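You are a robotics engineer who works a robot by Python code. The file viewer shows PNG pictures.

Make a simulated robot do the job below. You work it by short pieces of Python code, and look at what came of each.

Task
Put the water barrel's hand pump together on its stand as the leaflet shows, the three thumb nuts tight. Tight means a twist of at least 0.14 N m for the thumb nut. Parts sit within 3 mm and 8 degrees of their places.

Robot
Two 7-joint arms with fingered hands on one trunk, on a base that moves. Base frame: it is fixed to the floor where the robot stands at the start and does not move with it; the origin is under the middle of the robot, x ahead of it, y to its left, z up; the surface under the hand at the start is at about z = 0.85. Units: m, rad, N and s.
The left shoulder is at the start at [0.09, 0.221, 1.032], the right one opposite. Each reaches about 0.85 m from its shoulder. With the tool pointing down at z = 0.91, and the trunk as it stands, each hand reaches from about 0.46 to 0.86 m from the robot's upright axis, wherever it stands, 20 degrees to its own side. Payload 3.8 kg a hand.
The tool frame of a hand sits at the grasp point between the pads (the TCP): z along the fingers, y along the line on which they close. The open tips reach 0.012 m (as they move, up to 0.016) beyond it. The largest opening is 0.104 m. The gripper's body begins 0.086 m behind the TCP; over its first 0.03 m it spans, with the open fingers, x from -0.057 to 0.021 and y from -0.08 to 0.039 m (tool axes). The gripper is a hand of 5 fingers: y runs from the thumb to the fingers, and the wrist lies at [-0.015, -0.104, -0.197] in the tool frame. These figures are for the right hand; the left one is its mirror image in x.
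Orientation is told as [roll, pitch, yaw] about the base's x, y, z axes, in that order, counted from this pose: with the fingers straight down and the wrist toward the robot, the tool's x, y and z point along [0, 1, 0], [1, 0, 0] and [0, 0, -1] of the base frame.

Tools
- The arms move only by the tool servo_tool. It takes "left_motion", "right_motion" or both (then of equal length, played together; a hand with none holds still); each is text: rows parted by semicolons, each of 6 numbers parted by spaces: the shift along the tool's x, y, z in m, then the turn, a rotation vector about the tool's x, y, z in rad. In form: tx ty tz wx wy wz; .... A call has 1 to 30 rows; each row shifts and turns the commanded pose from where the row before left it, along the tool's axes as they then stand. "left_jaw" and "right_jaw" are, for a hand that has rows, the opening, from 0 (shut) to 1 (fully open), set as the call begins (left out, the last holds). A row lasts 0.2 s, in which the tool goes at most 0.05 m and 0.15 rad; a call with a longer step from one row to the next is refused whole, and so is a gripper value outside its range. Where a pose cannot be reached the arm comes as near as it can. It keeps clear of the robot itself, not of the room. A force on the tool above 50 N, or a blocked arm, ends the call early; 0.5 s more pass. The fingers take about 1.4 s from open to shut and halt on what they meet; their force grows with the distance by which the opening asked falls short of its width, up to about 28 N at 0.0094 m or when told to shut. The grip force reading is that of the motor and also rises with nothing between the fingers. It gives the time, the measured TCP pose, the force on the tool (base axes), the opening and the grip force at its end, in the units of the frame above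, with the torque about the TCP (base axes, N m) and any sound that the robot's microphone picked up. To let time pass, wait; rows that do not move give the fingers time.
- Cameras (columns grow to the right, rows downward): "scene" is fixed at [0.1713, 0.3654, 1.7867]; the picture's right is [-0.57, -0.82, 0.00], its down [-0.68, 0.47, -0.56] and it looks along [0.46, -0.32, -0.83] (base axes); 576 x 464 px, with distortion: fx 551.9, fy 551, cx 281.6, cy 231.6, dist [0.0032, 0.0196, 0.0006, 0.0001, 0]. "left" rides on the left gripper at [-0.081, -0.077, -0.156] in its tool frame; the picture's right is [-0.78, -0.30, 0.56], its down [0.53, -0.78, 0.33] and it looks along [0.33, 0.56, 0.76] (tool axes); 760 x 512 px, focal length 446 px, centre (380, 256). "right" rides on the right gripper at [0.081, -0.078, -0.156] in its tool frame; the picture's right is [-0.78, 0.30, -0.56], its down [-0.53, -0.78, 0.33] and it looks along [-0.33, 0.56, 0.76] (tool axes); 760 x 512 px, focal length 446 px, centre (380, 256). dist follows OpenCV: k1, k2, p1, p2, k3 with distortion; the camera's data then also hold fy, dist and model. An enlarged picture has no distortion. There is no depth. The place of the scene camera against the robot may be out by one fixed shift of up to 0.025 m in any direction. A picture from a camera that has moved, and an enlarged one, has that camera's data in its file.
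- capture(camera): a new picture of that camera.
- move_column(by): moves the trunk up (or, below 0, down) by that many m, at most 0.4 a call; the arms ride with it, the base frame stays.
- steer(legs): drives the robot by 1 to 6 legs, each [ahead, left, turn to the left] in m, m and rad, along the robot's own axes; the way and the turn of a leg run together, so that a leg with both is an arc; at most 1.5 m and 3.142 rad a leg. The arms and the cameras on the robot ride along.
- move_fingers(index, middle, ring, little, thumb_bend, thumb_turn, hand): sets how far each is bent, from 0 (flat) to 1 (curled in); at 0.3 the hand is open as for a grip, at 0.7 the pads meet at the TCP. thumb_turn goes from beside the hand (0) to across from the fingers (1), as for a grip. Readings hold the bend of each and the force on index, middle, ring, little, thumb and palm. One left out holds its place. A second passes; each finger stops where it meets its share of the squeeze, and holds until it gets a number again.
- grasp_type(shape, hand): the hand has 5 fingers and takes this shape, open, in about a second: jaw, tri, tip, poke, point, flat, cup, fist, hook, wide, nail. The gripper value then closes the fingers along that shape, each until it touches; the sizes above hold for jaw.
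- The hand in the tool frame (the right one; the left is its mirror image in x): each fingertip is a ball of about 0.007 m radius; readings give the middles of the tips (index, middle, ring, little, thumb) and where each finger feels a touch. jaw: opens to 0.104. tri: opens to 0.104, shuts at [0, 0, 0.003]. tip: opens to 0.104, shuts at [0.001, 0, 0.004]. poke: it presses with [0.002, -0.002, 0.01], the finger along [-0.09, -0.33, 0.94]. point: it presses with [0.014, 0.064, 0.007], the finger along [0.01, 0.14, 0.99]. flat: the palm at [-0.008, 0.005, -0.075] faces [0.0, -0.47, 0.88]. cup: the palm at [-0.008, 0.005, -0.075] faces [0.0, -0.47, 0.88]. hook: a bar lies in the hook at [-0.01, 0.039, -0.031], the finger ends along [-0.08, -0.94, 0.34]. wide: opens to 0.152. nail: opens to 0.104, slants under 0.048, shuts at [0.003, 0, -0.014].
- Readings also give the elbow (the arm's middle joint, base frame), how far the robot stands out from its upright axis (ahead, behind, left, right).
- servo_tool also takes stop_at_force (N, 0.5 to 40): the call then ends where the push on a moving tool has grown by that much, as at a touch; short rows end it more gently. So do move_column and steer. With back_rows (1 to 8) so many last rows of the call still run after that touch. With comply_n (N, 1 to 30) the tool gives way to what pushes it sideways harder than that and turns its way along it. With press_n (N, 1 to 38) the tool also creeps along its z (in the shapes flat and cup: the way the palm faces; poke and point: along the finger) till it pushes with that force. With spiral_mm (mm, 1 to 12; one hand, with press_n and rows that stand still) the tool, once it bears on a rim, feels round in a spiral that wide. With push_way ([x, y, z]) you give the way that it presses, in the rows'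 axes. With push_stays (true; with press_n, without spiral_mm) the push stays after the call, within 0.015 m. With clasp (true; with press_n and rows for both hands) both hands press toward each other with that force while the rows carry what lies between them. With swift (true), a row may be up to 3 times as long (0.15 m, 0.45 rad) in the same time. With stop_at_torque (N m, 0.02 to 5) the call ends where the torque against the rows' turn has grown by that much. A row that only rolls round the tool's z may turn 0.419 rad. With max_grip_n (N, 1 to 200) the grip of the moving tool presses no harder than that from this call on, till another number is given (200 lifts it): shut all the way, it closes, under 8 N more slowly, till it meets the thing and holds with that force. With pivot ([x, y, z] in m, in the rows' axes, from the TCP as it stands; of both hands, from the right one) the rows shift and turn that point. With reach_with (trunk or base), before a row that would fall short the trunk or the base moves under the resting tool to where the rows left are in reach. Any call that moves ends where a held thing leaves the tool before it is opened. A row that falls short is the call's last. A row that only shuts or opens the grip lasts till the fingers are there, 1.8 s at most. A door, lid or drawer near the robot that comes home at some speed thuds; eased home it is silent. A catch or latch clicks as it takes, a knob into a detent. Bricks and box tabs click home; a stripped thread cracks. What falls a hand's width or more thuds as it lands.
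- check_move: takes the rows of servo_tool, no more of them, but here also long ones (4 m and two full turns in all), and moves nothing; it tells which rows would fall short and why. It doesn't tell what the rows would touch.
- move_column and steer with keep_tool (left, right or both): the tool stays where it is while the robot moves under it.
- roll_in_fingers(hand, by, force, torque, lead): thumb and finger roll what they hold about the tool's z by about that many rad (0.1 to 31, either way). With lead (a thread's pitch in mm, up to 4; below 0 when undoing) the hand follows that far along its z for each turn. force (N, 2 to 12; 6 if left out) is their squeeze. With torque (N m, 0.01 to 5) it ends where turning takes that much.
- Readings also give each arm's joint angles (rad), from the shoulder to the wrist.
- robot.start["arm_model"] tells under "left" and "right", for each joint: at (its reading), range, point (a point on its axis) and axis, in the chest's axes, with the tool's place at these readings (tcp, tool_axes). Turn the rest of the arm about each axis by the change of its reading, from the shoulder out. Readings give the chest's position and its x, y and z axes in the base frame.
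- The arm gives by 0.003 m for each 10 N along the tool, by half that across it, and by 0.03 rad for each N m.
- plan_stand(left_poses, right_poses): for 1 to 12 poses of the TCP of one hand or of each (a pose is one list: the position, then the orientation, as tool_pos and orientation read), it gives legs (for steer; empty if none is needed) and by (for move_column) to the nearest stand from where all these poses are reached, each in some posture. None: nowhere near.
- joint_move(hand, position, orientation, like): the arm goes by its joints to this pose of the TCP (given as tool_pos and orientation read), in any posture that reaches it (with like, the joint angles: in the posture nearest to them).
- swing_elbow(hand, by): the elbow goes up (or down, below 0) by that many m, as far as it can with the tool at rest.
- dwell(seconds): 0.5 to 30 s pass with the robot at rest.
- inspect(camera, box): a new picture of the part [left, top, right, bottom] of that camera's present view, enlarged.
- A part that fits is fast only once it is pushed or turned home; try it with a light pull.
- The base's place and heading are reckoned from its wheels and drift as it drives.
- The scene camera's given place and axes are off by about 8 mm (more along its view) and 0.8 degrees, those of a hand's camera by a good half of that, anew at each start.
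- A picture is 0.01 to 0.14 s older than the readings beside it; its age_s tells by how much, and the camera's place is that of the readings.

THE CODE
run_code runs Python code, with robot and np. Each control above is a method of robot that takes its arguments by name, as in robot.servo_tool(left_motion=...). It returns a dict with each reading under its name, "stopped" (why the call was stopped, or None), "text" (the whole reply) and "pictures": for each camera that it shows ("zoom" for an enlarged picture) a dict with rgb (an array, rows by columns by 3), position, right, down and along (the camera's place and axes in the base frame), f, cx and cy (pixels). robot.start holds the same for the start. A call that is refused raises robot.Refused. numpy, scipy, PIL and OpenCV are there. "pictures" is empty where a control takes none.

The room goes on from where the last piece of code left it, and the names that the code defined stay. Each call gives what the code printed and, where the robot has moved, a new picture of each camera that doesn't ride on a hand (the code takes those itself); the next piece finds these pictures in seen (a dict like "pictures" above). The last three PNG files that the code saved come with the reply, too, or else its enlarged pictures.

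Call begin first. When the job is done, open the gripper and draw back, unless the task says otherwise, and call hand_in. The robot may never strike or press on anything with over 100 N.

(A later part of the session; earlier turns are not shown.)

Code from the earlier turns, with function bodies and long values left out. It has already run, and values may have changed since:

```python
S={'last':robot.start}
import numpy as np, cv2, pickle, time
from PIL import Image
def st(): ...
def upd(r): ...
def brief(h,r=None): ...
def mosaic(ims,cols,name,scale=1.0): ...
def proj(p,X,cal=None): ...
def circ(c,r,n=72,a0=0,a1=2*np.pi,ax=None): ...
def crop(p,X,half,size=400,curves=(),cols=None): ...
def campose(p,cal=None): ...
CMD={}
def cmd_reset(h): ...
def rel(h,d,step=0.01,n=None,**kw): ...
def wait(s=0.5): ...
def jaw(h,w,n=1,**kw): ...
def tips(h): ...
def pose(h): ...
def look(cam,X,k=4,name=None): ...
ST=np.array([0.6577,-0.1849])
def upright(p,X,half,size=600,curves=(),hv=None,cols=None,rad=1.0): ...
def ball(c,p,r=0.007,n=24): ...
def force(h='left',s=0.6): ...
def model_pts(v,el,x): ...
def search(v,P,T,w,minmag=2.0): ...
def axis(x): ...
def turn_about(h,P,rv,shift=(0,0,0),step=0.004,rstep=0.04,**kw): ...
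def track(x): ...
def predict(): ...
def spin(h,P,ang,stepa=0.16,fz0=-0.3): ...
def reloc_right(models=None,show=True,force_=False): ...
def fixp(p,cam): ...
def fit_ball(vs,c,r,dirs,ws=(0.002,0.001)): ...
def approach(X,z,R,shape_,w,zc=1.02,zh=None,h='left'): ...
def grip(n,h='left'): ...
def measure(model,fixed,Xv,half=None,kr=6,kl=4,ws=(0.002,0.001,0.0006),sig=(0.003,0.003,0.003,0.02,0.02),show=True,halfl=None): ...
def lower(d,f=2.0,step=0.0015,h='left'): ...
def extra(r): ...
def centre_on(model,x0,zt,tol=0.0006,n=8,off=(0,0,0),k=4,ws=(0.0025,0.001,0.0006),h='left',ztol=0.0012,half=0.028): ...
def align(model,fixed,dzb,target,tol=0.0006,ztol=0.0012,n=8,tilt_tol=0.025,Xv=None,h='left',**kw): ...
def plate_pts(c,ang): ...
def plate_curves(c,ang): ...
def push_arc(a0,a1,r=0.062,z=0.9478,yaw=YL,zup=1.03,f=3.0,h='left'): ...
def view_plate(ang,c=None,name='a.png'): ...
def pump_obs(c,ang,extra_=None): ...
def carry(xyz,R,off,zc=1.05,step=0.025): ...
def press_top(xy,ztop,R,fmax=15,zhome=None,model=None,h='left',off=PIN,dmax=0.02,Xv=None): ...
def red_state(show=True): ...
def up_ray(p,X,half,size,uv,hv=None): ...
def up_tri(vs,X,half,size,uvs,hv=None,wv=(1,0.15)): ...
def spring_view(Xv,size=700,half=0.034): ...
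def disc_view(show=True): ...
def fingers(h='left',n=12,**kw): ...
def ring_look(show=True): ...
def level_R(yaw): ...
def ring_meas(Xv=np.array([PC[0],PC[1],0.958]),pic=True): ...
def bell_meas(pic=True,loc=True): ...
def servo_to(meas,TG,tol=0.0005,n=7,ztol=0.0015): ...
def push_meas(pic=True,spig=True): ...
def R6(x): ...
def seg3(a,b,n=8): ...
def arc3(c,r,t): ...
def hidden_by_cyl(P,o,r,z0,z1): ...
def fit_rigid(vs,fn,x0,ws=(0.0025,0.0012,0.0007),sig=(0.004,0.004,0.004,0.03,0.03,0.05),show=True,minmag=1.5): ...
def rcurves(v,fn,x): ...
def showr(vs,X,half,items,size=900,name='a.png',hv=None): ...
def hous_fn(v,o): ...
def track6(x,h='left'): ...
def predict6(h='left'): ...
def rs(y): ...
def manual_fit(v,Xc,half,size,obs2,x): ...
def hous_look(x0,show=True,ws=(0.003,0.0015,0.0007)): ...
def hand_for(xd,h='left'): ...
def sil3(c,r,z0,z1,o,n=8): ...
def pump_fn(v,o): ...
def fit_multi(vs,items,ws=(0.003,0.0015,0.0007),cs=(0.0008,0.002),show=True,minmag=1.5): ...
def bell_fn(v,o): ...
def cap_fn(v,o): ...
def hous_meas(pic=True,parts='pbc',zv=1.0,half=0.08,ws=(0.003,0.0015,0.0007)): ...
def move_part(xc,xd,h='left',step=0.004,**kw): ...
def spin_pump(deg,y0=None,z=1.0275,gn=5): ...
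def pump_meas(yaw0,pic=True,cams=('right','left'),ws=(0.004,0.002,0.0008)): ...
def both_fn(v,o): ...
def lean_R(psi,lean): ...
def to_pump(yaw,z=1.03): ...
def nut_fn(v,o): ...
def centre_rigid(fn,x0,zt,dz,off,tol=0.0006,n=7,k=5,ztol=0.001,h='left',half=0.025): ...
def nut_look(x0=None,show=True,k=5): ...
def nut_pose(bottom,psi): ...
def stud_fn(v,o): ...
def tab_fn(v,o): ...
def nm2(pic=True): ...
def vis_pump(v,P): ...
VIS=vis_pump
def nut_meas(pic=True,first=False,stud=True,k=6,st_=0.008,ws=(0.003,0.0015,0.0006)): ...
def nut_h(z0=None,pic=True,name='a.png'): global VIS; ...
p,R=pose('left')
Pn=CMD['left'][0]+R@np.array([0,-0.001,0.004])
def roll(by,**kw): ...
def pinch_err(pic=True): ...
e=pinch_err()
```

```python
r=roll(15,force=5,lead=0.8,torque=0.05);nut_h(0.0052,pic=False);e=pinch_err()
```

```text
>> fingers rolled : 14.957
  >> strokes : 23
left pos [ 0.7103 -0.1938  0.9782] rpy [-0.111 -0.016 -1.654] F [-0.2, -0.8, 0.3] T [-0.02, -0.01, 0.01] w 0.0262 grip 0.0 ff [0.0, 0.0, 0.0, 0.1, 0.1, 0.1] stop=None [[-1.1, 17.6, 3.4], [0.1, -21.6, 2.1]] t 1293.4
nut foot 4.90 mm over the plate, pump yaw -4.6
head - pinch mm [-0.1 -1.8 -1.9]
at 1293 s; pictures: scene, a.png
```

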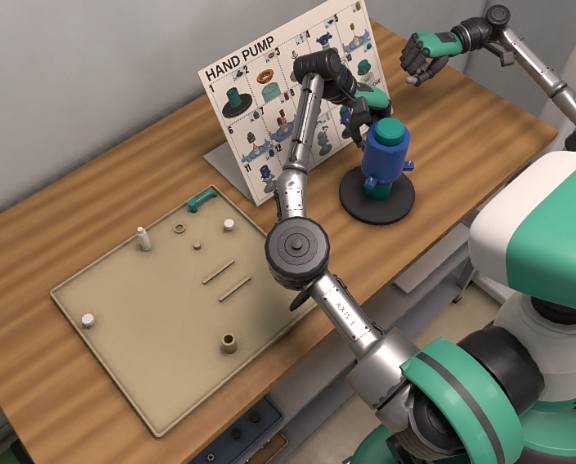

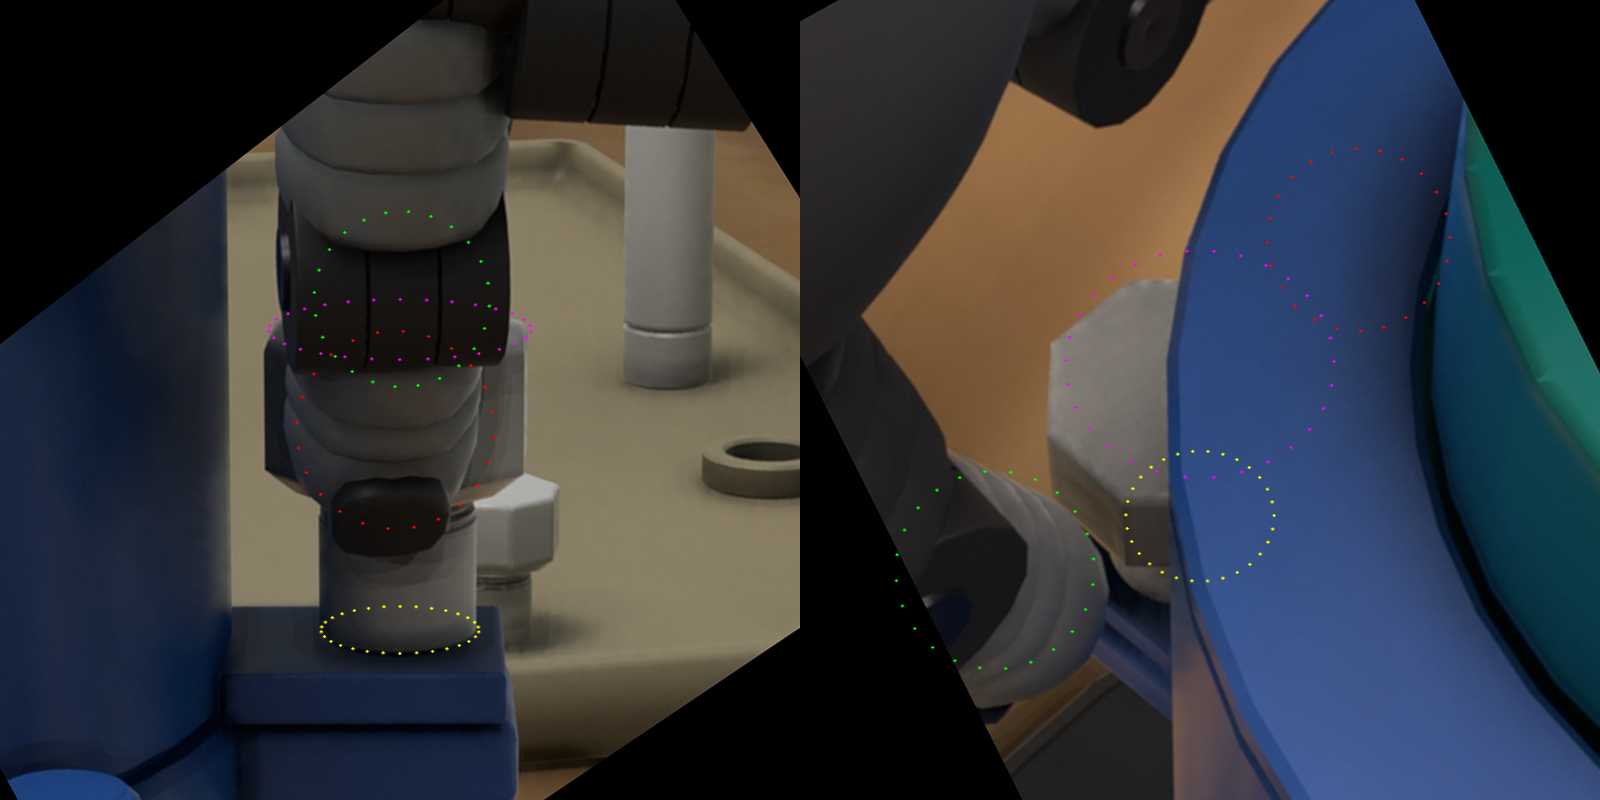

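```python
r=roll(9,force=6,lead=0.8,torque=0.05);print(r['text'][:900]);nut_h(0.0045,pic=False);e=pinch_err()
```

```text
>> fingers rolled : 8.954
  >> strokes : 15
left pos [ 0.7096 -0.192   0.9775] rpy [-0.111 -0.016 -1.654] F [-0.4, 0.1, 0.6] T [-0.02, -0.02, 0.02] w 0.0232 grip 0.0 ff [0.0, 0.0, 0.0, 0.1, 0.1, 0.0] stop=None [[-1.1, 17.6, 3.4], [0.7, -21.1, 3.7]] t 1325.5
time_s: 1325.5
left_tool_pos: [0.7096, -0.192, 0.9775]
left_orientation: [-0.111, -0.016, -1.654]
left_force: [-0.4, 0.1, 0.6]
left_mean force: [0.2, -0.22, 0.21]
left_torque: [-0.02, -0.02, 0.02]
left_width: 0.0232
left_finger_force: 0.0
left_shape: tip
left_bend: [0.61, 0.95, 0.96, 0.97, 0.61, 1.0]
left_finger forces: [0.0, 0.0, 0.0, 0.1, 0.1, 0.0]
left_fingertips: [[-0.0011, 0.0176, 0.0034], [0.0084, -0.0018, -0.0501], [0.0249, -0.0074, -0.0568], [0.0352, -0.0067, -0.0626], [0.0007, -0.0211, 0.0037]]
left_joint angles: [2.032, 0.178, -1.388, 0.967, 2.138, -1.449, -0.768]
left_elbow: [0.5159, 0.1199, 1.0825]
right_tool_pos: [0.7953, -0.3553, 0.9778]
right_orientation: [0.005, -0.72, 1.343]
right_force: [-0.2, 0.0, 0.1]
right_mean force: [0.12, 0.24, -0.08]
right_torque: [-0.01, -0.01, -0.01]
right_width: 0.0
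right_finger_force: 0.1
right_shape: fist
right_bend: [1.0, 1.0, 1.0, 1.0, 0.8
nut foot 4.90 mm over the plate, pump yaw -4.9
head - pinch mm [ 0.4 -3.6 -0.4]
at 1326 s; pictures: scene, a.png
```

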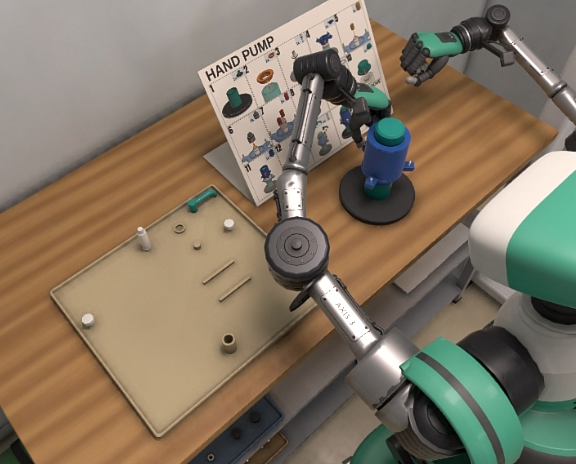

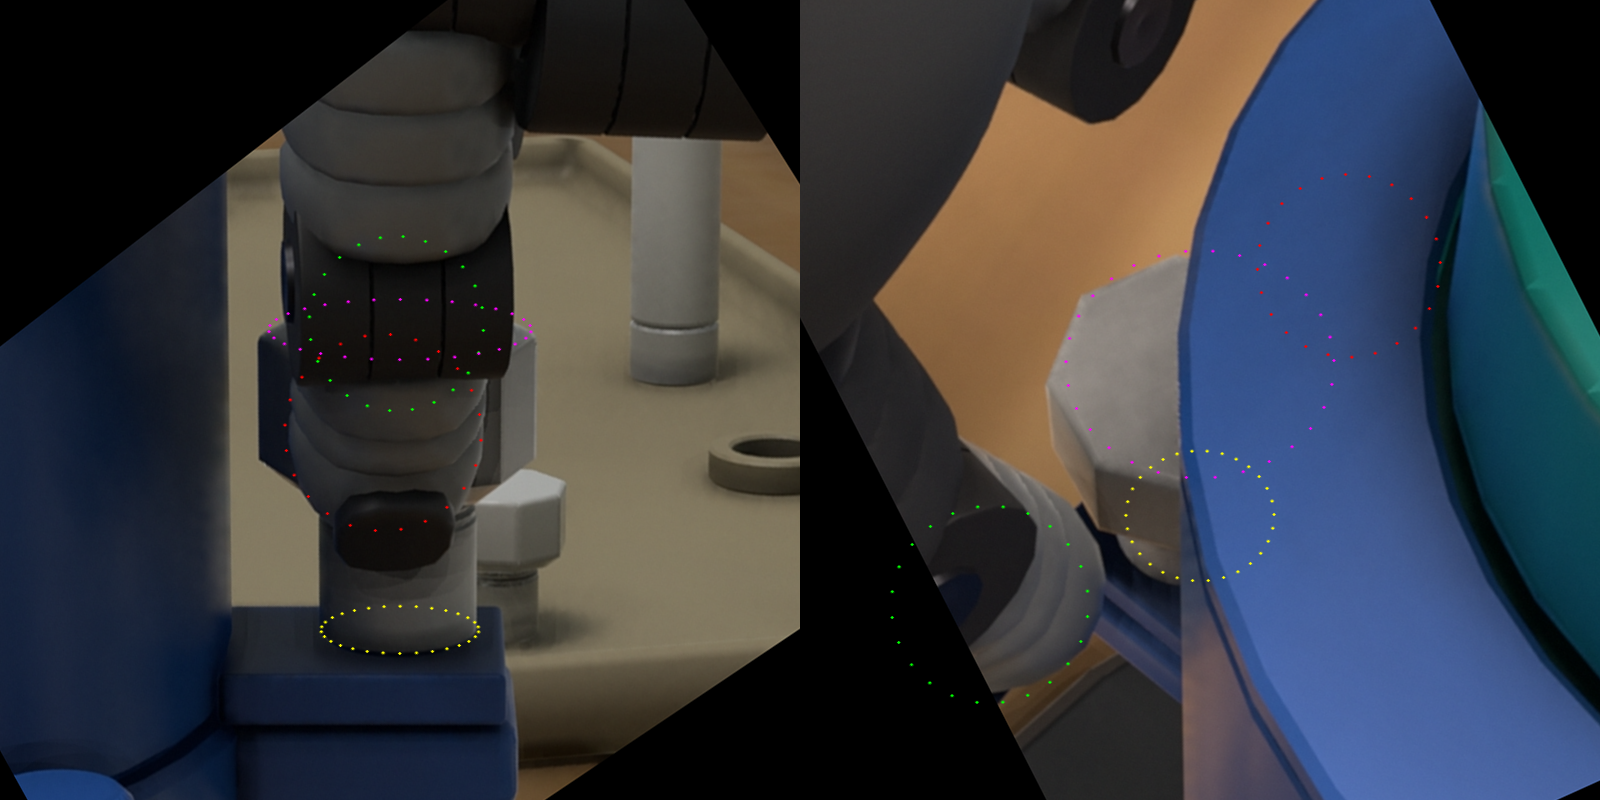

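```python
print([ (k,r[k]) for k in r if not k.startswith(('left','right','text','pictures'))])
def torque(n=8):
    T=[];F=[]
    for i in range(n):
        r=wait(0.5);T.append(r['left_torque']);F.append(r['left_mean force'])
    return np.mean(T,0),np.mean(F,0)
print('open',torque())
def nut_yaw(pic=True,name='b.png'):
    c=np.r_[S['stud'][:2],0.950+S['nz']];vl=look('left',c+[0,0,0.018],5);vl['dv']=np.zeros(6);best=None
    for y0 in np.radians([0,11,22,34]):
        x=fit_multi([vl],[(nut_fn,np.r_[c,0,0,y0],(0.002,0.002,0.0003,0.001,0.001,0.15))],show=False,ws=(0.002,0.001,0.0005),cs=(1e-5,1e-5))[0]
        R=R6(x);o=R.T@(campose(vl)[0]-x[:3]);P,T=dict(nut_fn(vl,o))['head'];Pw=x[:3]+P@R.T;k=vis_pump(vl,Pw);e=search(vl,Pw[k],T[k]@R.T,0.0005)
        res=np.abs(((proj(vl,Pw[k][e[0]])-e[1])*e[2]).sum(1)*e[3]*1000);sc=(res<0.12).sum()
        if best is None or sc>best[0]: best=(sc,x)
    x=best[1];p,R=pose('left');rel_=(np.degrees(x[5]+np.pi/8-np.arctan2(R[1,1],R[0,1]))+22.5)%45-22.5
    print('nut yaw %.1f (mod 45), flats vs pinch %.1f deg, inliers %d, centre in tool'%(np.degrees(x[5])%45,rel_,best[0]),np.round(R.T@(x[:3]+[0,0,0.0187]-p)*1000,1))
    if pic: showr([vl],c+[0,0,0.018],0.025,[(nut_fn,x)],600,name)
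    return x,rel_
nut_yaw();
```

```text
[('stopped', None), ('time_s', 1325.5), ('trunk travel left (down, up)', [-0.122, 0.335]), ('robot x, y, heading', [0.1339, -0.1238, -0.004]), ('stands out', [0.711, 0.355, 0.349, 0.487]), ('chest position', [0.1896, -0.1229, 1.0397]), ('chest axes', [[0.9576, -0.0014, -0.2881], [0.0015, 1.0, 0.0001], [0.2881, -0.0005, 0.9576]]), ('fingers rolled', 8.954), ('strokes', 15)]
open (array([0.0013, 0.0012, 0.0125]), array([-0.0263,  0.0338, -0.0512]))
nut yaw 41.1 (mod 45), flats vs pinch -21.7 deg, inliers 16, centre in tool [0.6 0.6 3.9]
at 1330 s; pictures: scene, b.png
```

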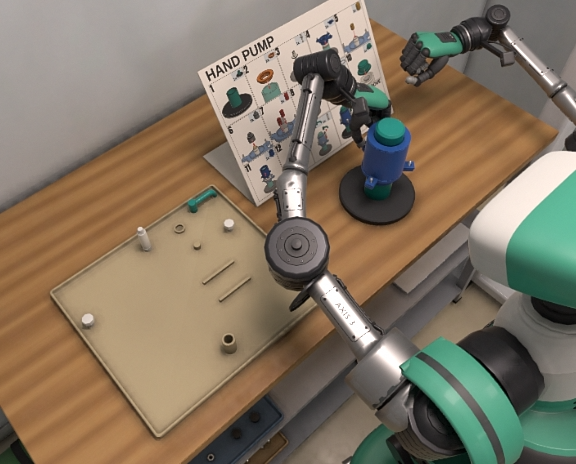

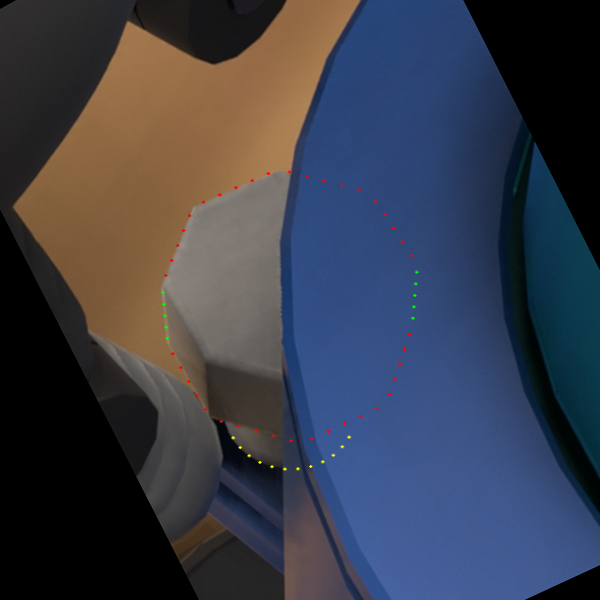

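```python
def nut_axis():
    p,R=CMD['left'];return p+R@np.array([0,0,0.0037])
turn_about('left',nut_axis(),[0,0,np.radians(12)],rstep=0.04);wait();T0,F0=torque(6);print('zero',T0,F0,st()['left_finger forces'])
jaw('left',0.0,max_grip_n=15);wait(1.0);T,F=torque(4);print('gripped',np.round(T-T0,3),np.round(F,2),st()['left_finger forces'],st()['left_width'])
def twist(steps,deg=3,limit=0.08,n=4):
    for i in range(steps):
        turn_about('left',nut_axis(),[0,0,-np.radians(deg)],rstep=0.03);T,F=torque(n)
        print('yaw %.1f'%np.degrees(st()['left_orientation'][2]),'Tz %.3f'%(T[2]-T0[2]),'Txy',np.round(T[:2],2),'F',np.round(F,2),st()['left_finger forces'],np.round(np.array(st()['left_fingertips'])[[0,4]]*1000,1).tolist())
        if T[2]-T0[2]>limit: break
    return T[2]-T0[2]
twist(7,limit=0.08);nut_h(0.0045,pic=False);nut_yaw();
```

```text
zero [-0.0033 -0.0167  0.0083] [-0.0417  0.035   0.0333] [0.0, 0.0, 0.1, 0.0, 0.0, 0.0]
gripped [-0.002  0.022 -0.003] [ 0.76 -0.34  0.2 ] [14.8, 0.1, 0.0, 0.1, 14.7, 0.0] 0.0153
yaw -85.7 Tz 0.002 Txy [-0.03 -0.01] F [ 0.63 -0.24  0.06] [14.8, 0.1, 0.0, 0.0, 14.5, 0.0] [[-1.8, 13.8, 3.9], [-2.7, -15.0, 3.0]]
yaw -88.7 Tz 0.017 Txy [-0.01 -0.  ] F [-0.18 -0.09 -0.06] [13.6, 0.1, 0.0, 0.0, 13.6, 0.0] [[0.2, 13.7, 3.7], [-1.1, -15.2, 2.6]]
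yaw -91.7 Tz 0.014 Txy [0. 0.] F [ 0.23 -0.38 -0.06] [14.0, 0.0, 0.0, 0.0, 13.7, 0.0] [[0.2, 13.7, 3.7], [0.5, -14.7, 2.9]]
yaw -94.8 Tz 0.009 Txy [-0.02  0.01] F [ 0.83 -0.68 -0.05] [14.2, 0.1, 0.1, 0.0, 13.7, 0.0] [[0.2, 13.7, 3.7], [0.4, -15.2, 3.8]]
yaw -97.7 Tz -0.008 Txy [ 0.   -0.01] F [-0.01 -0.19 -0.17] [13.8, 0.0, 0.0, 0.1, 13.8, 0.0] [[0.2, 13.7, 3.7], [0.4, -15.2, 3.8]]
yaw -100.7 Tz 0.014 Txy [-0.01  0.01] F [-0.64 -0.34  0.09] [14.0, 0.1, 0.0, 0.1, 13.6, 0.0] [[0.2, 13.7, 3.7], [0.4, -15.2, 3.8]]
yaw -103.7 Tz -0.003 Txy [ 0.01 -0.01] F [-0.35 -0.49  0.96] [14.4, 0.0, 0.1, 0.0, 14.0, 0.1] [[0.2, 13.7, 3.7], [0.4, -15.2, 3.8]]
nut foot 4.80 mm over the plate, pump yaw -5.5
nut yaw 20.8 (mod 45), flats vs pinch 11.9 deg, inliers 10, centre in tool [ 0.7 -1.3  4.8]
at 1359 s; pictures: scene, b.png
```

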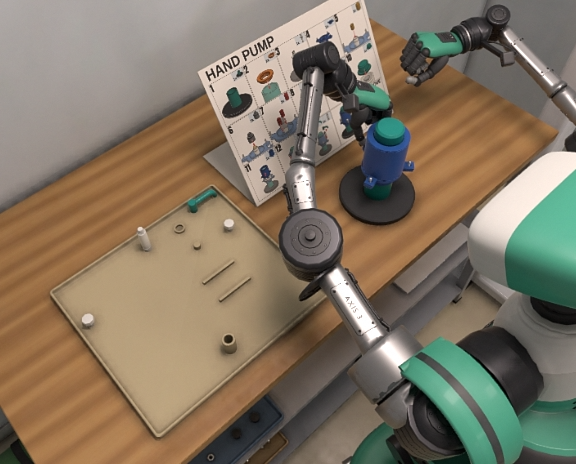

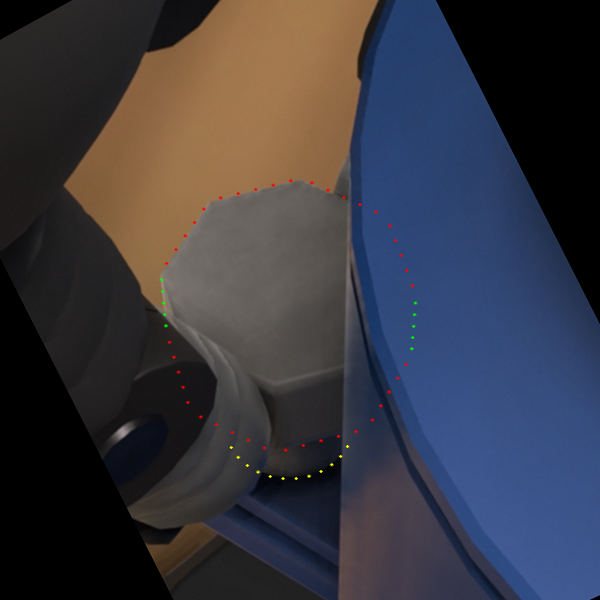

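```python
c=np.r_[S['stud'][:2],0.955];va=look('right',c,6)
turn_about('left',nut_axis(),[0,0,np.radians(4)],rstep=0.03)
rel('left',[0,0,0.0025],step=0.001);T,F=torque(3);print('pull',np.round(F,2),np.round(T,3),pose('left')[0])
vb=look('right',c,6)
rel('left',[0,0,-0.0025],step=0.001);T,F=torque(3);print('back',np.round(F,2),np.round(T,3),pose('left')[0])
vc=look('right',c,6)
mosaic([upright(v,c,0.014,660) for v in (va,vb,vc)],3,'a.png')
```

```text
pull [-0.47 -0.12 -0.85] [-0.003  0.     0.023] [ 0.7099 -0.1901  0.9791]
back [0.04 0.26 1.11] [-0.01   0.02  -0.023] [ 0.7076 -0.1906  0.9781]
at 1365 s; pictures: scene, a.png
```

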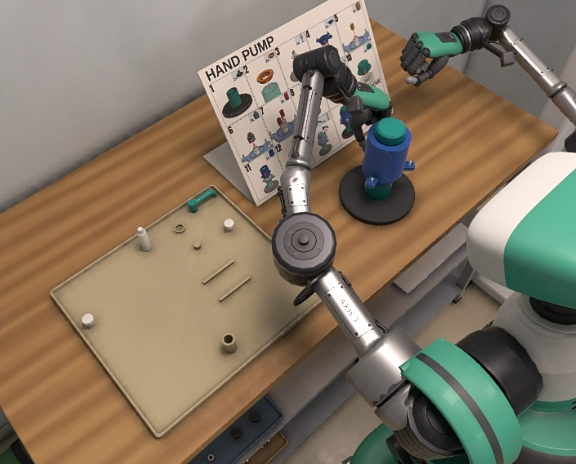

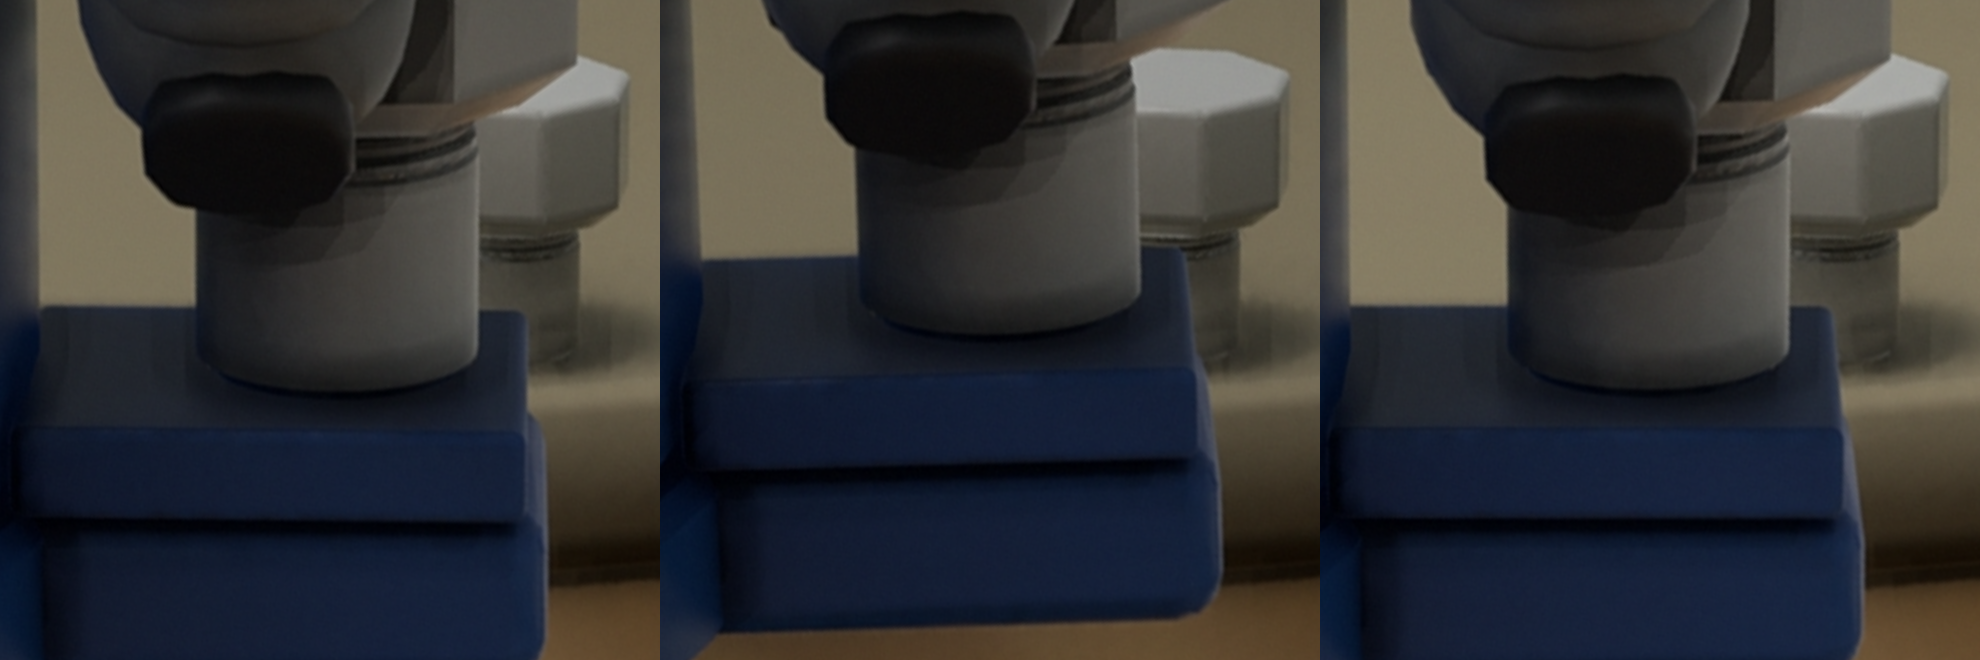

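```python
turn_about('left',nut_axis(),[0,0,np.radians(5)],[0.0005,0,0.0004],rstep=0.03);jaw('left',0.028);wait(0.8)
z=nut_h(0.0045,pic=False);xq,rq=nut_yaw(False)
r=roll(3.0,force=4,lead=0.8,torque=0.05);z=nut_h(0.0042,pic=False);xq,rq=nut_yaw(False)
vd=look('right',c,6);mosaic([upright(v,c,0.014,660) for v in (vc,vd)],2,'a.png')
```

```text
nut foot 4.90 mm over the plate, pump yaw -4.8
nut yaw 28.9 (mod 45), flats vs pinch 11.0 deg, inliers 15, centre in tool [ 0.3 -0.2  4.2]

  >> fingers rolled : 2.985
  >> strokes : 8
left pos [ 0.7098 -0.194   0.9789] rpy [-0.114 -0.017 -1.654] F [0.0, -0.6, 0.4] T [0.01, 0.01, 0.01] w 0.0212 grip 0.1 ff [0.0, 0.1, 0.0, 0.0, 0.0, 0.1] stop=None [[-0.3, 18.2, 5.0], [-0.8, -21.6, 3.4]] t 1387.3
nut foot 4.85 mm over the plate, pump yaw -4.9
nut yaw 33.2 (mod 45), flats vs pinch 15.3 deg, inliers 13, centre in tool [-0.4 -2.1  5.4]
at 1387 s; pictures: scene, a.png
```

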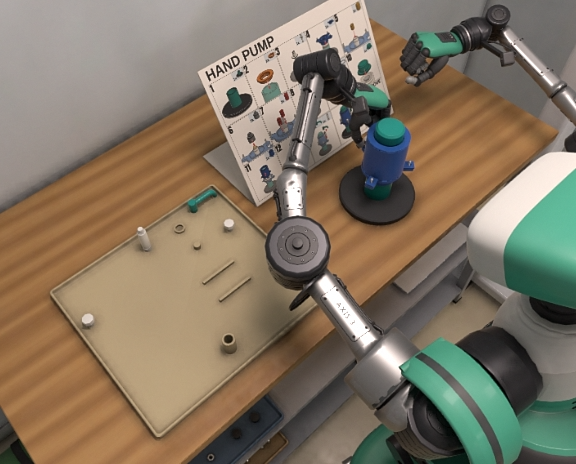

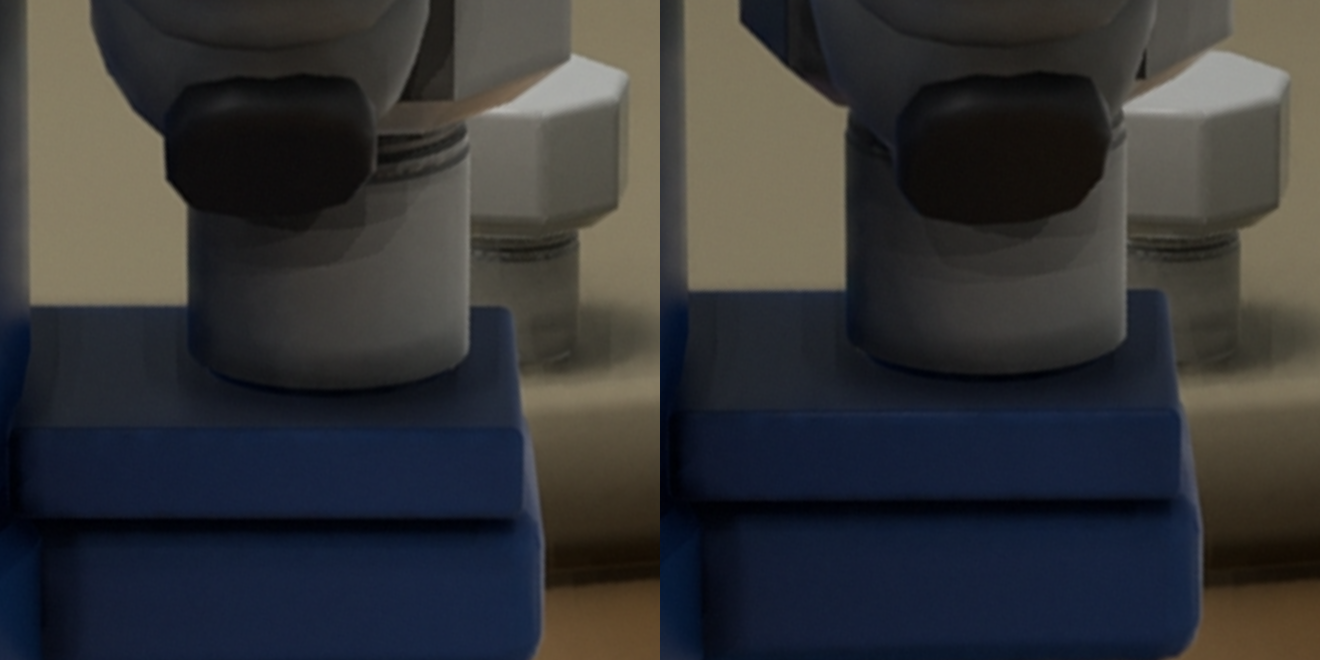

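```python
PSI0=np.degrees(st()['left_orientation'][2]);print(PSI0)
def hand_yaw(): R=CMD['left'][1];return np.degrees(np.arctan2(R[1,1],R[0,1]))
def stroke(y_start,y_end,gn=14,lim=0.06,n=3,deg=6):
    jaw('left',0.029);wait(0.6)
    turn_about('left',nut_axis(),[0,0,np.radians(y_start-hand_yaw())],rstep=0.06);wait()
    jaw('left',0.0,max_grip_n=gn);wait(1.0);tz=0
    while hand_yaw()>y_end+0.5:
        d=min(deg,hand_yaw()-y_end);turn_about('left',nut_axis(),[0,0,-np.radians(d)],rstep=0.03);T,F=torque(n);tz=T[2]-T0[2]
        print('%.0f:%.3f(%.1f)'%(hand_yaw(),tz,F[1]),end=' ')
        if tz>lim: break
    print('|',np.round(F,1),st()['left_finger forces']);return tz
T0=np.array([0,0,0.008])
for i in range(4):
    tz=stroke(-82,-106);z=nut_h(0.0042,pic=False);xq,rq=nut_yaw(False)
    if tz>0.06: break
vd=look('right',c,6);mosaic([upright(v,c,0.014,660) for v in (vc,vd)],2,'a.png')
```

```text
-94.76721931463815
-88:0.035(-0.8) -94:0.002(-0.5) -100:0.029(-0.6) -106:0.029(-0.4) | [ 3.2 -0.4  1.3] [12.4, 0.0, 0.1, 0.0, 12.6, 0.0]
nut foot 4.80 mm over the plate, pump yaw -5.9
nut yaw 10.1 (mod 45), flats vs pinch 3.8 deg, inliers 8, centre in tool [-1.4  1.7  5.5]
-88:0.042(-0.9) -94:0.032(-0.7) -100:0.022(-0.6) -106:0.035(-1.0) | [ 0.6 -1.   0.1] [12.3, 0.0, 0.0, 0.0, 11.5, 0.0]
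nut foot 4.80 mm over the plate, pump yaw -5.9
nut yaw 30.7 (mod 45), flats vs pinch -21.0 deg, inliers 17, centre in tool [0.  1.3 4.6]
-88:0.035(-1.0) -94:0.035(-1.2) -100:0.052(-1.2) -106:0.059(-1.1) | [ 0.9 -1.1 -0.2] [13.0, 0.1, 0.1, 0.1, 12.0, 0.0]
nut foot 4.80 mm over the plate, pump yaw -5.3
nut yaw 15.2 (mod 45), flats vs pinch 8.5 deg, inliers 14, centre in tool [-0.3  1.6  5.4]
-88:0.062(-1.2) | [ 1.1 -1.2  0. ] [14.2, 0.0, 0.0, 0.0, 12.9, 0.1]
nut foot 4.85 mm over the plate, pump yaw -5.6
Traceback (most recent call last):
  File "code206", line 14, in <module>
    tz=stroke(-82,-106);z=nut_h(0.0042,pic=False);xq,rq=nut_yaw(False)
                                                        ~~~~~~~^^^^^^^
  File "code202", line 11, in nut_yaw
    x=fit_multi([vl],[(nut_fn,np.r_[c,0,0,y0],(0.002,0.002,0.0003,0.001,0.001,0.15))],show=False,ws=(0.002,0.001,0.0005),cs=(1e-5,1e-5))[0]
      ~~~~~~~~~^^^^^^^^^^^^^^^^^^^^^^^^^^^^^^^^^^^^^^^^^^^^^^^^^^^^^^^^^^^^^^^^^^^^^^^^^^^^^^^^^^^^^^^^^^^^^^^^^^^^^^^^^^^^^^^^^^^^^^^^^
ValueError: need at least one array to concatenate
at 1448 s; pictures: scene, 2337_zoom.png, 2348_zoom.png, 2349_zoom.png
```

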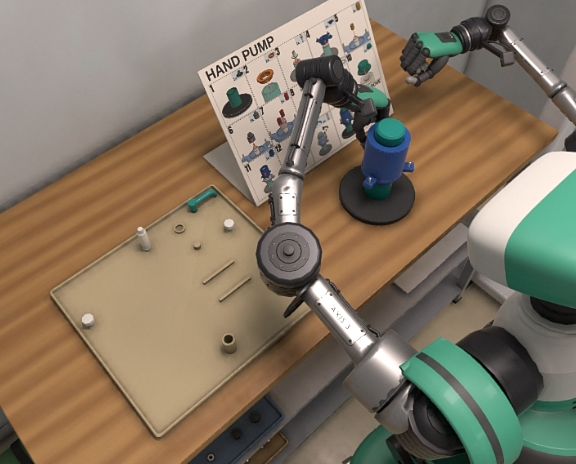

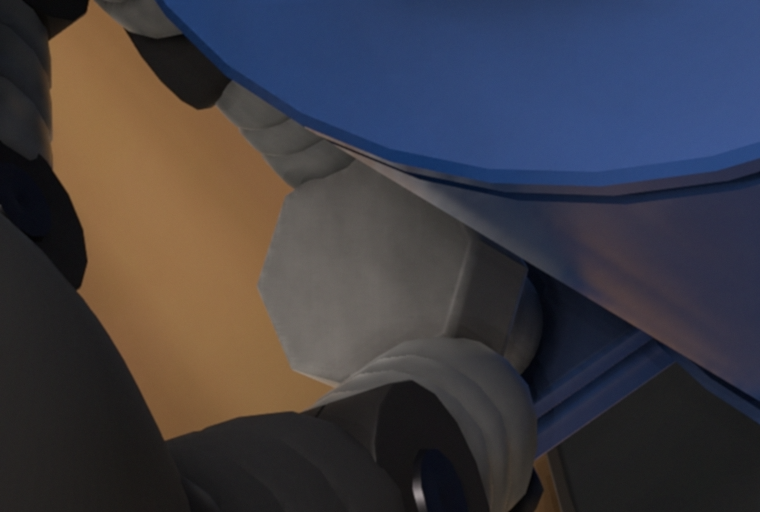

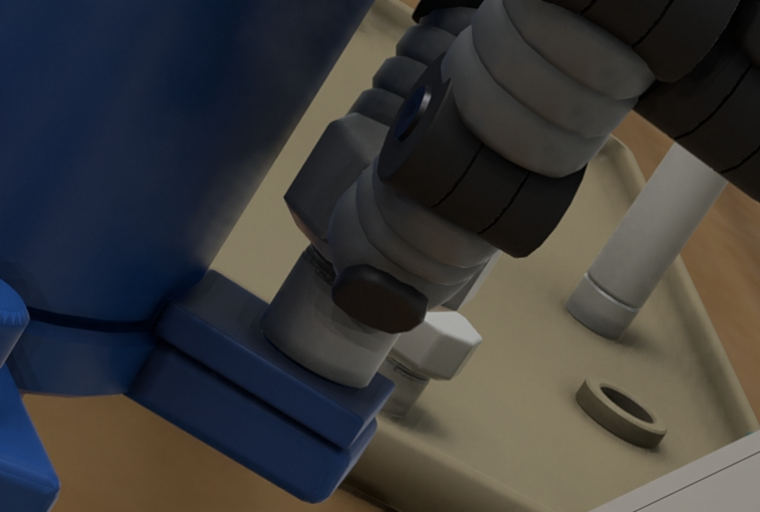

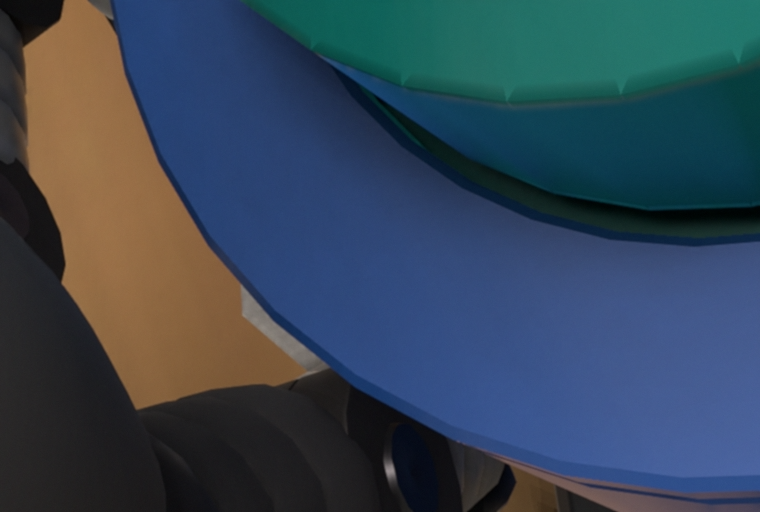

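```python
def stroke(y_start,y_end,gn=18,lim=0.175,n=3,deg=8):
    jaw('left',0.029);wait(0.6)
    turn_about('left',nut_axis(),[0,0,np.radians(y_start-hand_yaw())],rstep=0.06);wait()
    jaw('left',0.0,max_grip_n=gn);wait(1.0);tz=0
    while hand_yaw()>y_end+0.5:
        d=min(deg,hand_yaw()-y_end);turn_about('left',nut_axis(),[0,0,-np.radians(d)],rstep=0.03);T,F=torque(n);tz=T[2]-T0[2]
        th=S['tab'][5];ft=-(F[:2]@[-np.sin(th),np.cos(th)])*0.052
        print('%.0f:%.3f/%.3f'%(hand_yaw(),tz,ft),end=' ');tz=(tz+ft)/2
        if tz>lim: break
    print('|',np.round(F,1),[st()['left_finger forces'][i] for i in (0,4)]);return tz
for i in range(5):
    tz=stroke(-82,-106)
    if tz>0.15: break
z=nut_h(0.0042)
```

```text
-90:0.052/0.071 -98:0.055/0.047 -106:0.055/0.094 | [ 2.  -2.   0.9] [18.5, 17.4]
-90:-0.011/-0.034 -98:0.092/0.063 -106:0.119/0.099 | [ 4.1 -2.3  2.1] [17.5, 16.5]
-90:0.079/0.053 -98:0.122/0.101 -106:0.142/0.131 | [ 0.2 -2.6  1. ] [16.8, 16.2]
-90:0.042/0.037 -98:0.012/0.054 -106:0.005/0.019 | [-1.7 -0.2  0.2] [6.9, 7.5]
STOP stopped in row 1 (left hand): the held thing left the tool; the commanded pose is now the measured one
left pos [ 0.711  -0.1953  0.9772] rpy [-0.116 -0.019 -1.432] F [0.7, 1.0, -0.2] T [-0.01, -0.01, -0.02] w 0.0001 grip 17.7 ff [0.0, 0.0, 0.0, 0.0, 0.1, 0.0] stop=stopped in row 1 (left hand): the held thing left the tool; the commanded pose is now the measured one
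-82:-0.005/-0.010 -90:0.002/-0.005 -98:-0.015/-0.013 -106:0.005/0.007 | [-0.2 -0.1 -0.1] [0.0, 0.0]
nut foot 7.00 mm over the plate, pump yaw -5.7
at 1531 s; pictures: scene, a.png
```

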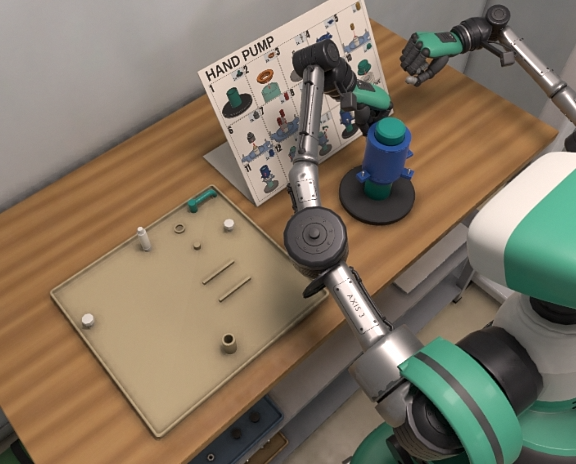

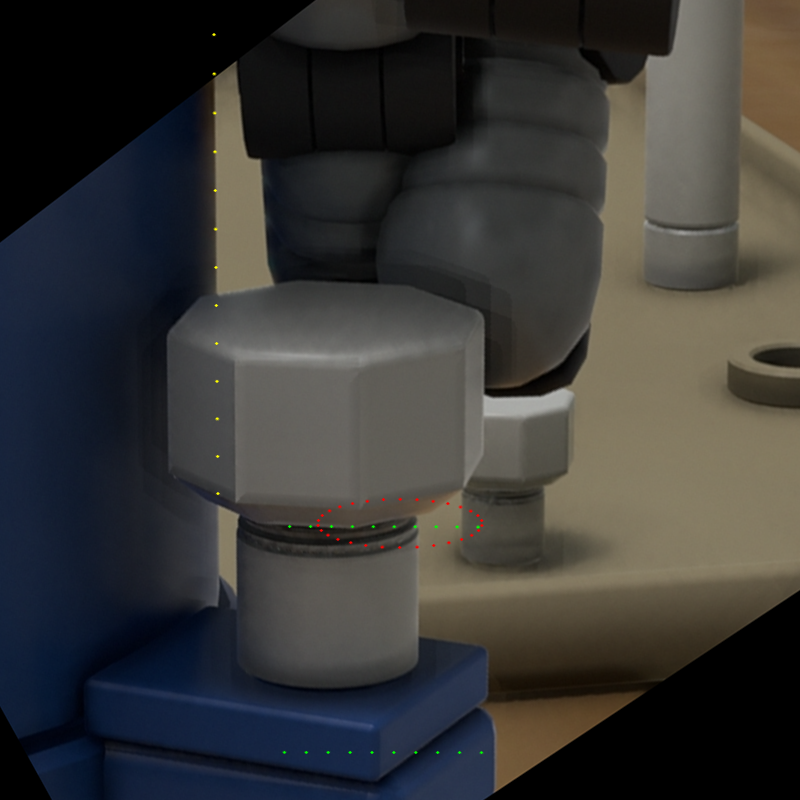

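```python
rel('left',[0.004,0.004,0.002],step=0.003);rel('left',[0.012,0.004,0.03],step=0.006);wait()
vl=look('left',[0.70,-0.21,0.97],3);Image.fromarray(upright(vl,[0.70,-0.21,0.97],0.04,700)).save('b.png')
rel('left',[0.01,0,0.09],step=0.02);VIS=None
to_pump(-0.9);wait()
XPU=pump_meas(-32,ws=(0.006,0.003,0.0015,0.0008))
vs_=look('scene',[*ST,0.87],5);Image.fromarray(crop(vs_,[*ST,0.87],0.1,600,[circ([*ST,0.8663],0.0795,60)])).save('c.png')
```

```text
>> left hand out of reach, approached as far as the arm can : row 1 (row 1: the arm is stretched; short by 0.004 m and 0.0 rad)
OFF COMMAND [-12.3  -0.2 -75. ]
  >> left hand out of reach, approached as far as the arm can : row 1 (row 1: the arm is stretched; short by 0.016 m and 0.0 rad)
OFF COMMAND [ -0.    1.7 -71. ]
r 0 bot:0.26(22) sil:0.06(23) tab0:0.33(26) stud0:0.48(9)
l 0 bot:0.57(13) sil:0.08(28) tab1:0.09(19) tab2:0.11(25) capb:0.10(16) hole:0.08(16) captop:0.18(14) stud1:0.07(10) stud2:0.12(9)
right dv [ 0.8 -0.6 -0.2  1.6  0.9  1.5]
left dv [-1.6  0.9 -0.6 -1.1 -1.9  0.3]
pump [ 0.6574 -0.1854  0.95    0.0018  0.0007] yaw -30.92
at 1547 s; pictures: scene, b.png, a.png, c.png
```

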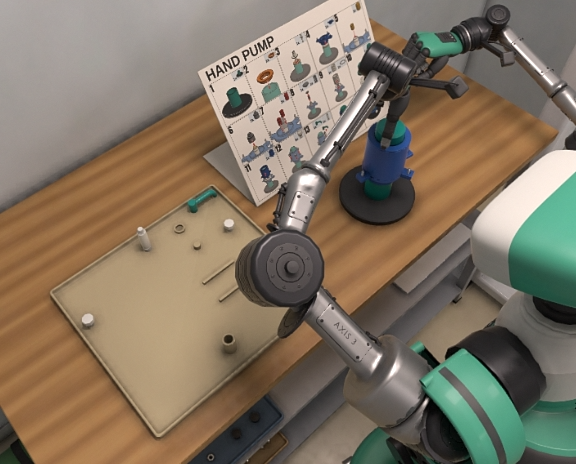

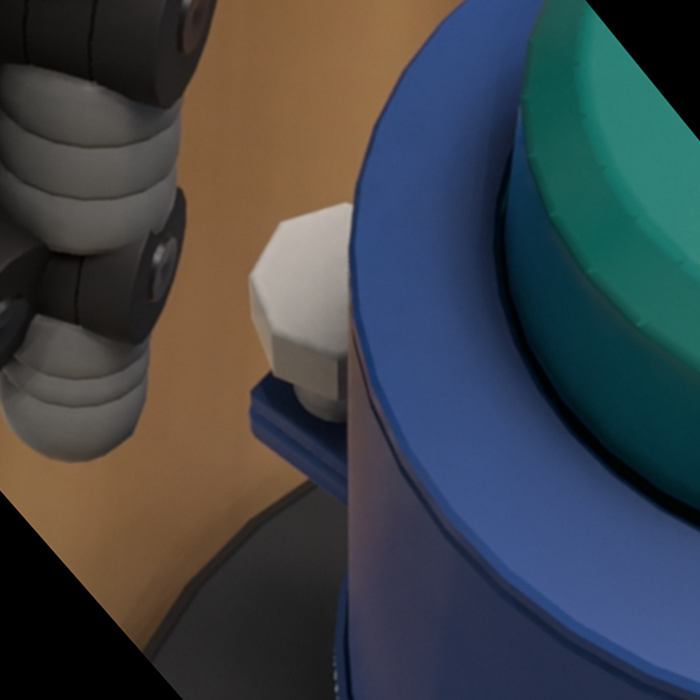

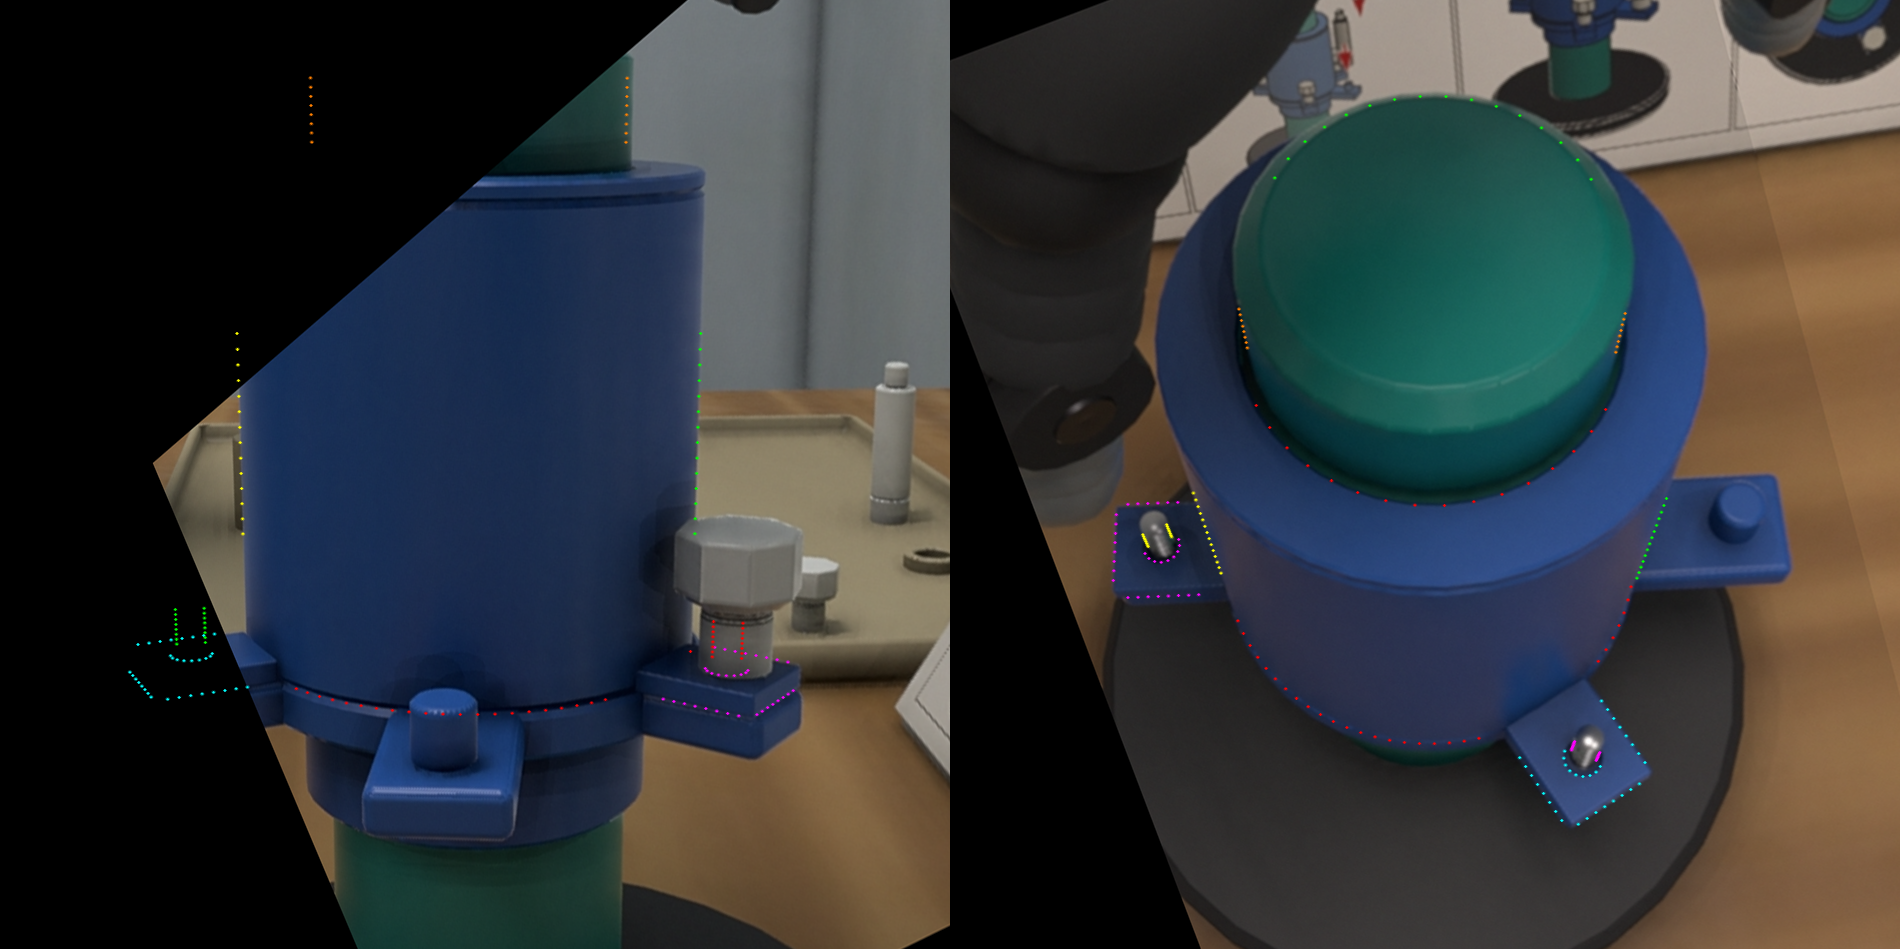

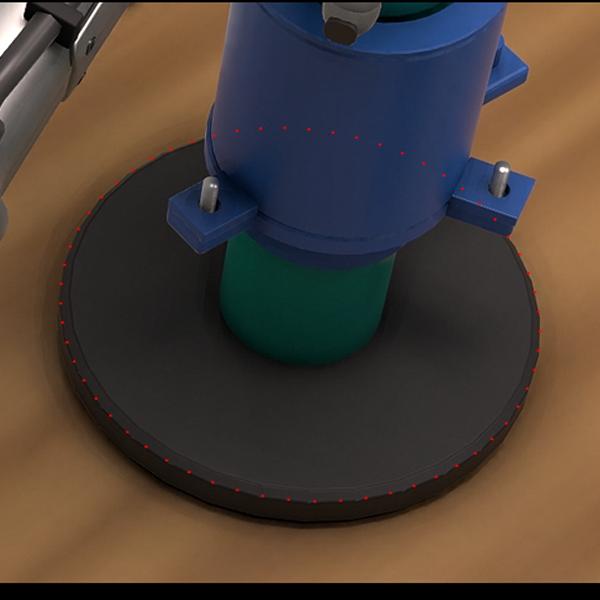

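```python
AX=np.array([0.6572,-0.1858,1.0])
spin_pump(37,y0=-0.9,z=1.030)
rel('left',[0,0,0.055],step=0.01);wait()
XPU=pump_meas(7,ws=(0.006,0.003,0.0015,0.0008))
```

```text
centre err [ 0.1 -2.6  0. ] centre err [-2.1  0.7  0. ] centre err [ 0.1 -0.6  0. ] [1.2, 0.9, 0.0, 0.0, 3.2, 0.0] [0.09, -0.07, 0.32]
after [ 0.12 -0.17 -0.09] [-0.15, -0.19, 0.13]
r 0 bot:0.21(18) sil:0.15(24) tab0:0.33(26) tab2:0.16(24) capb:0.87(6) stud0:0.41(10) stud2:0.12(16)
l 0 bot:0.28(11) sil:0.07(28) tab1:0.13(21) tab2:0.09(23) capb:0.16(16) hole:0.16(16) captop:0.25(15) stud1:0.57(8) stud2:0.65(7)
right dv [ 0.4 -0.9 -0.6  2.8  1.3  1.4]
left dv [-2.1 -0.2  0.9 -2.1 -2.3  1.1]
pump [ 0.6573 -0.1854  0.9501 -0.0034 -0.0032] yaw 2.83
at 1568 s; pictures: scene, a.png
```

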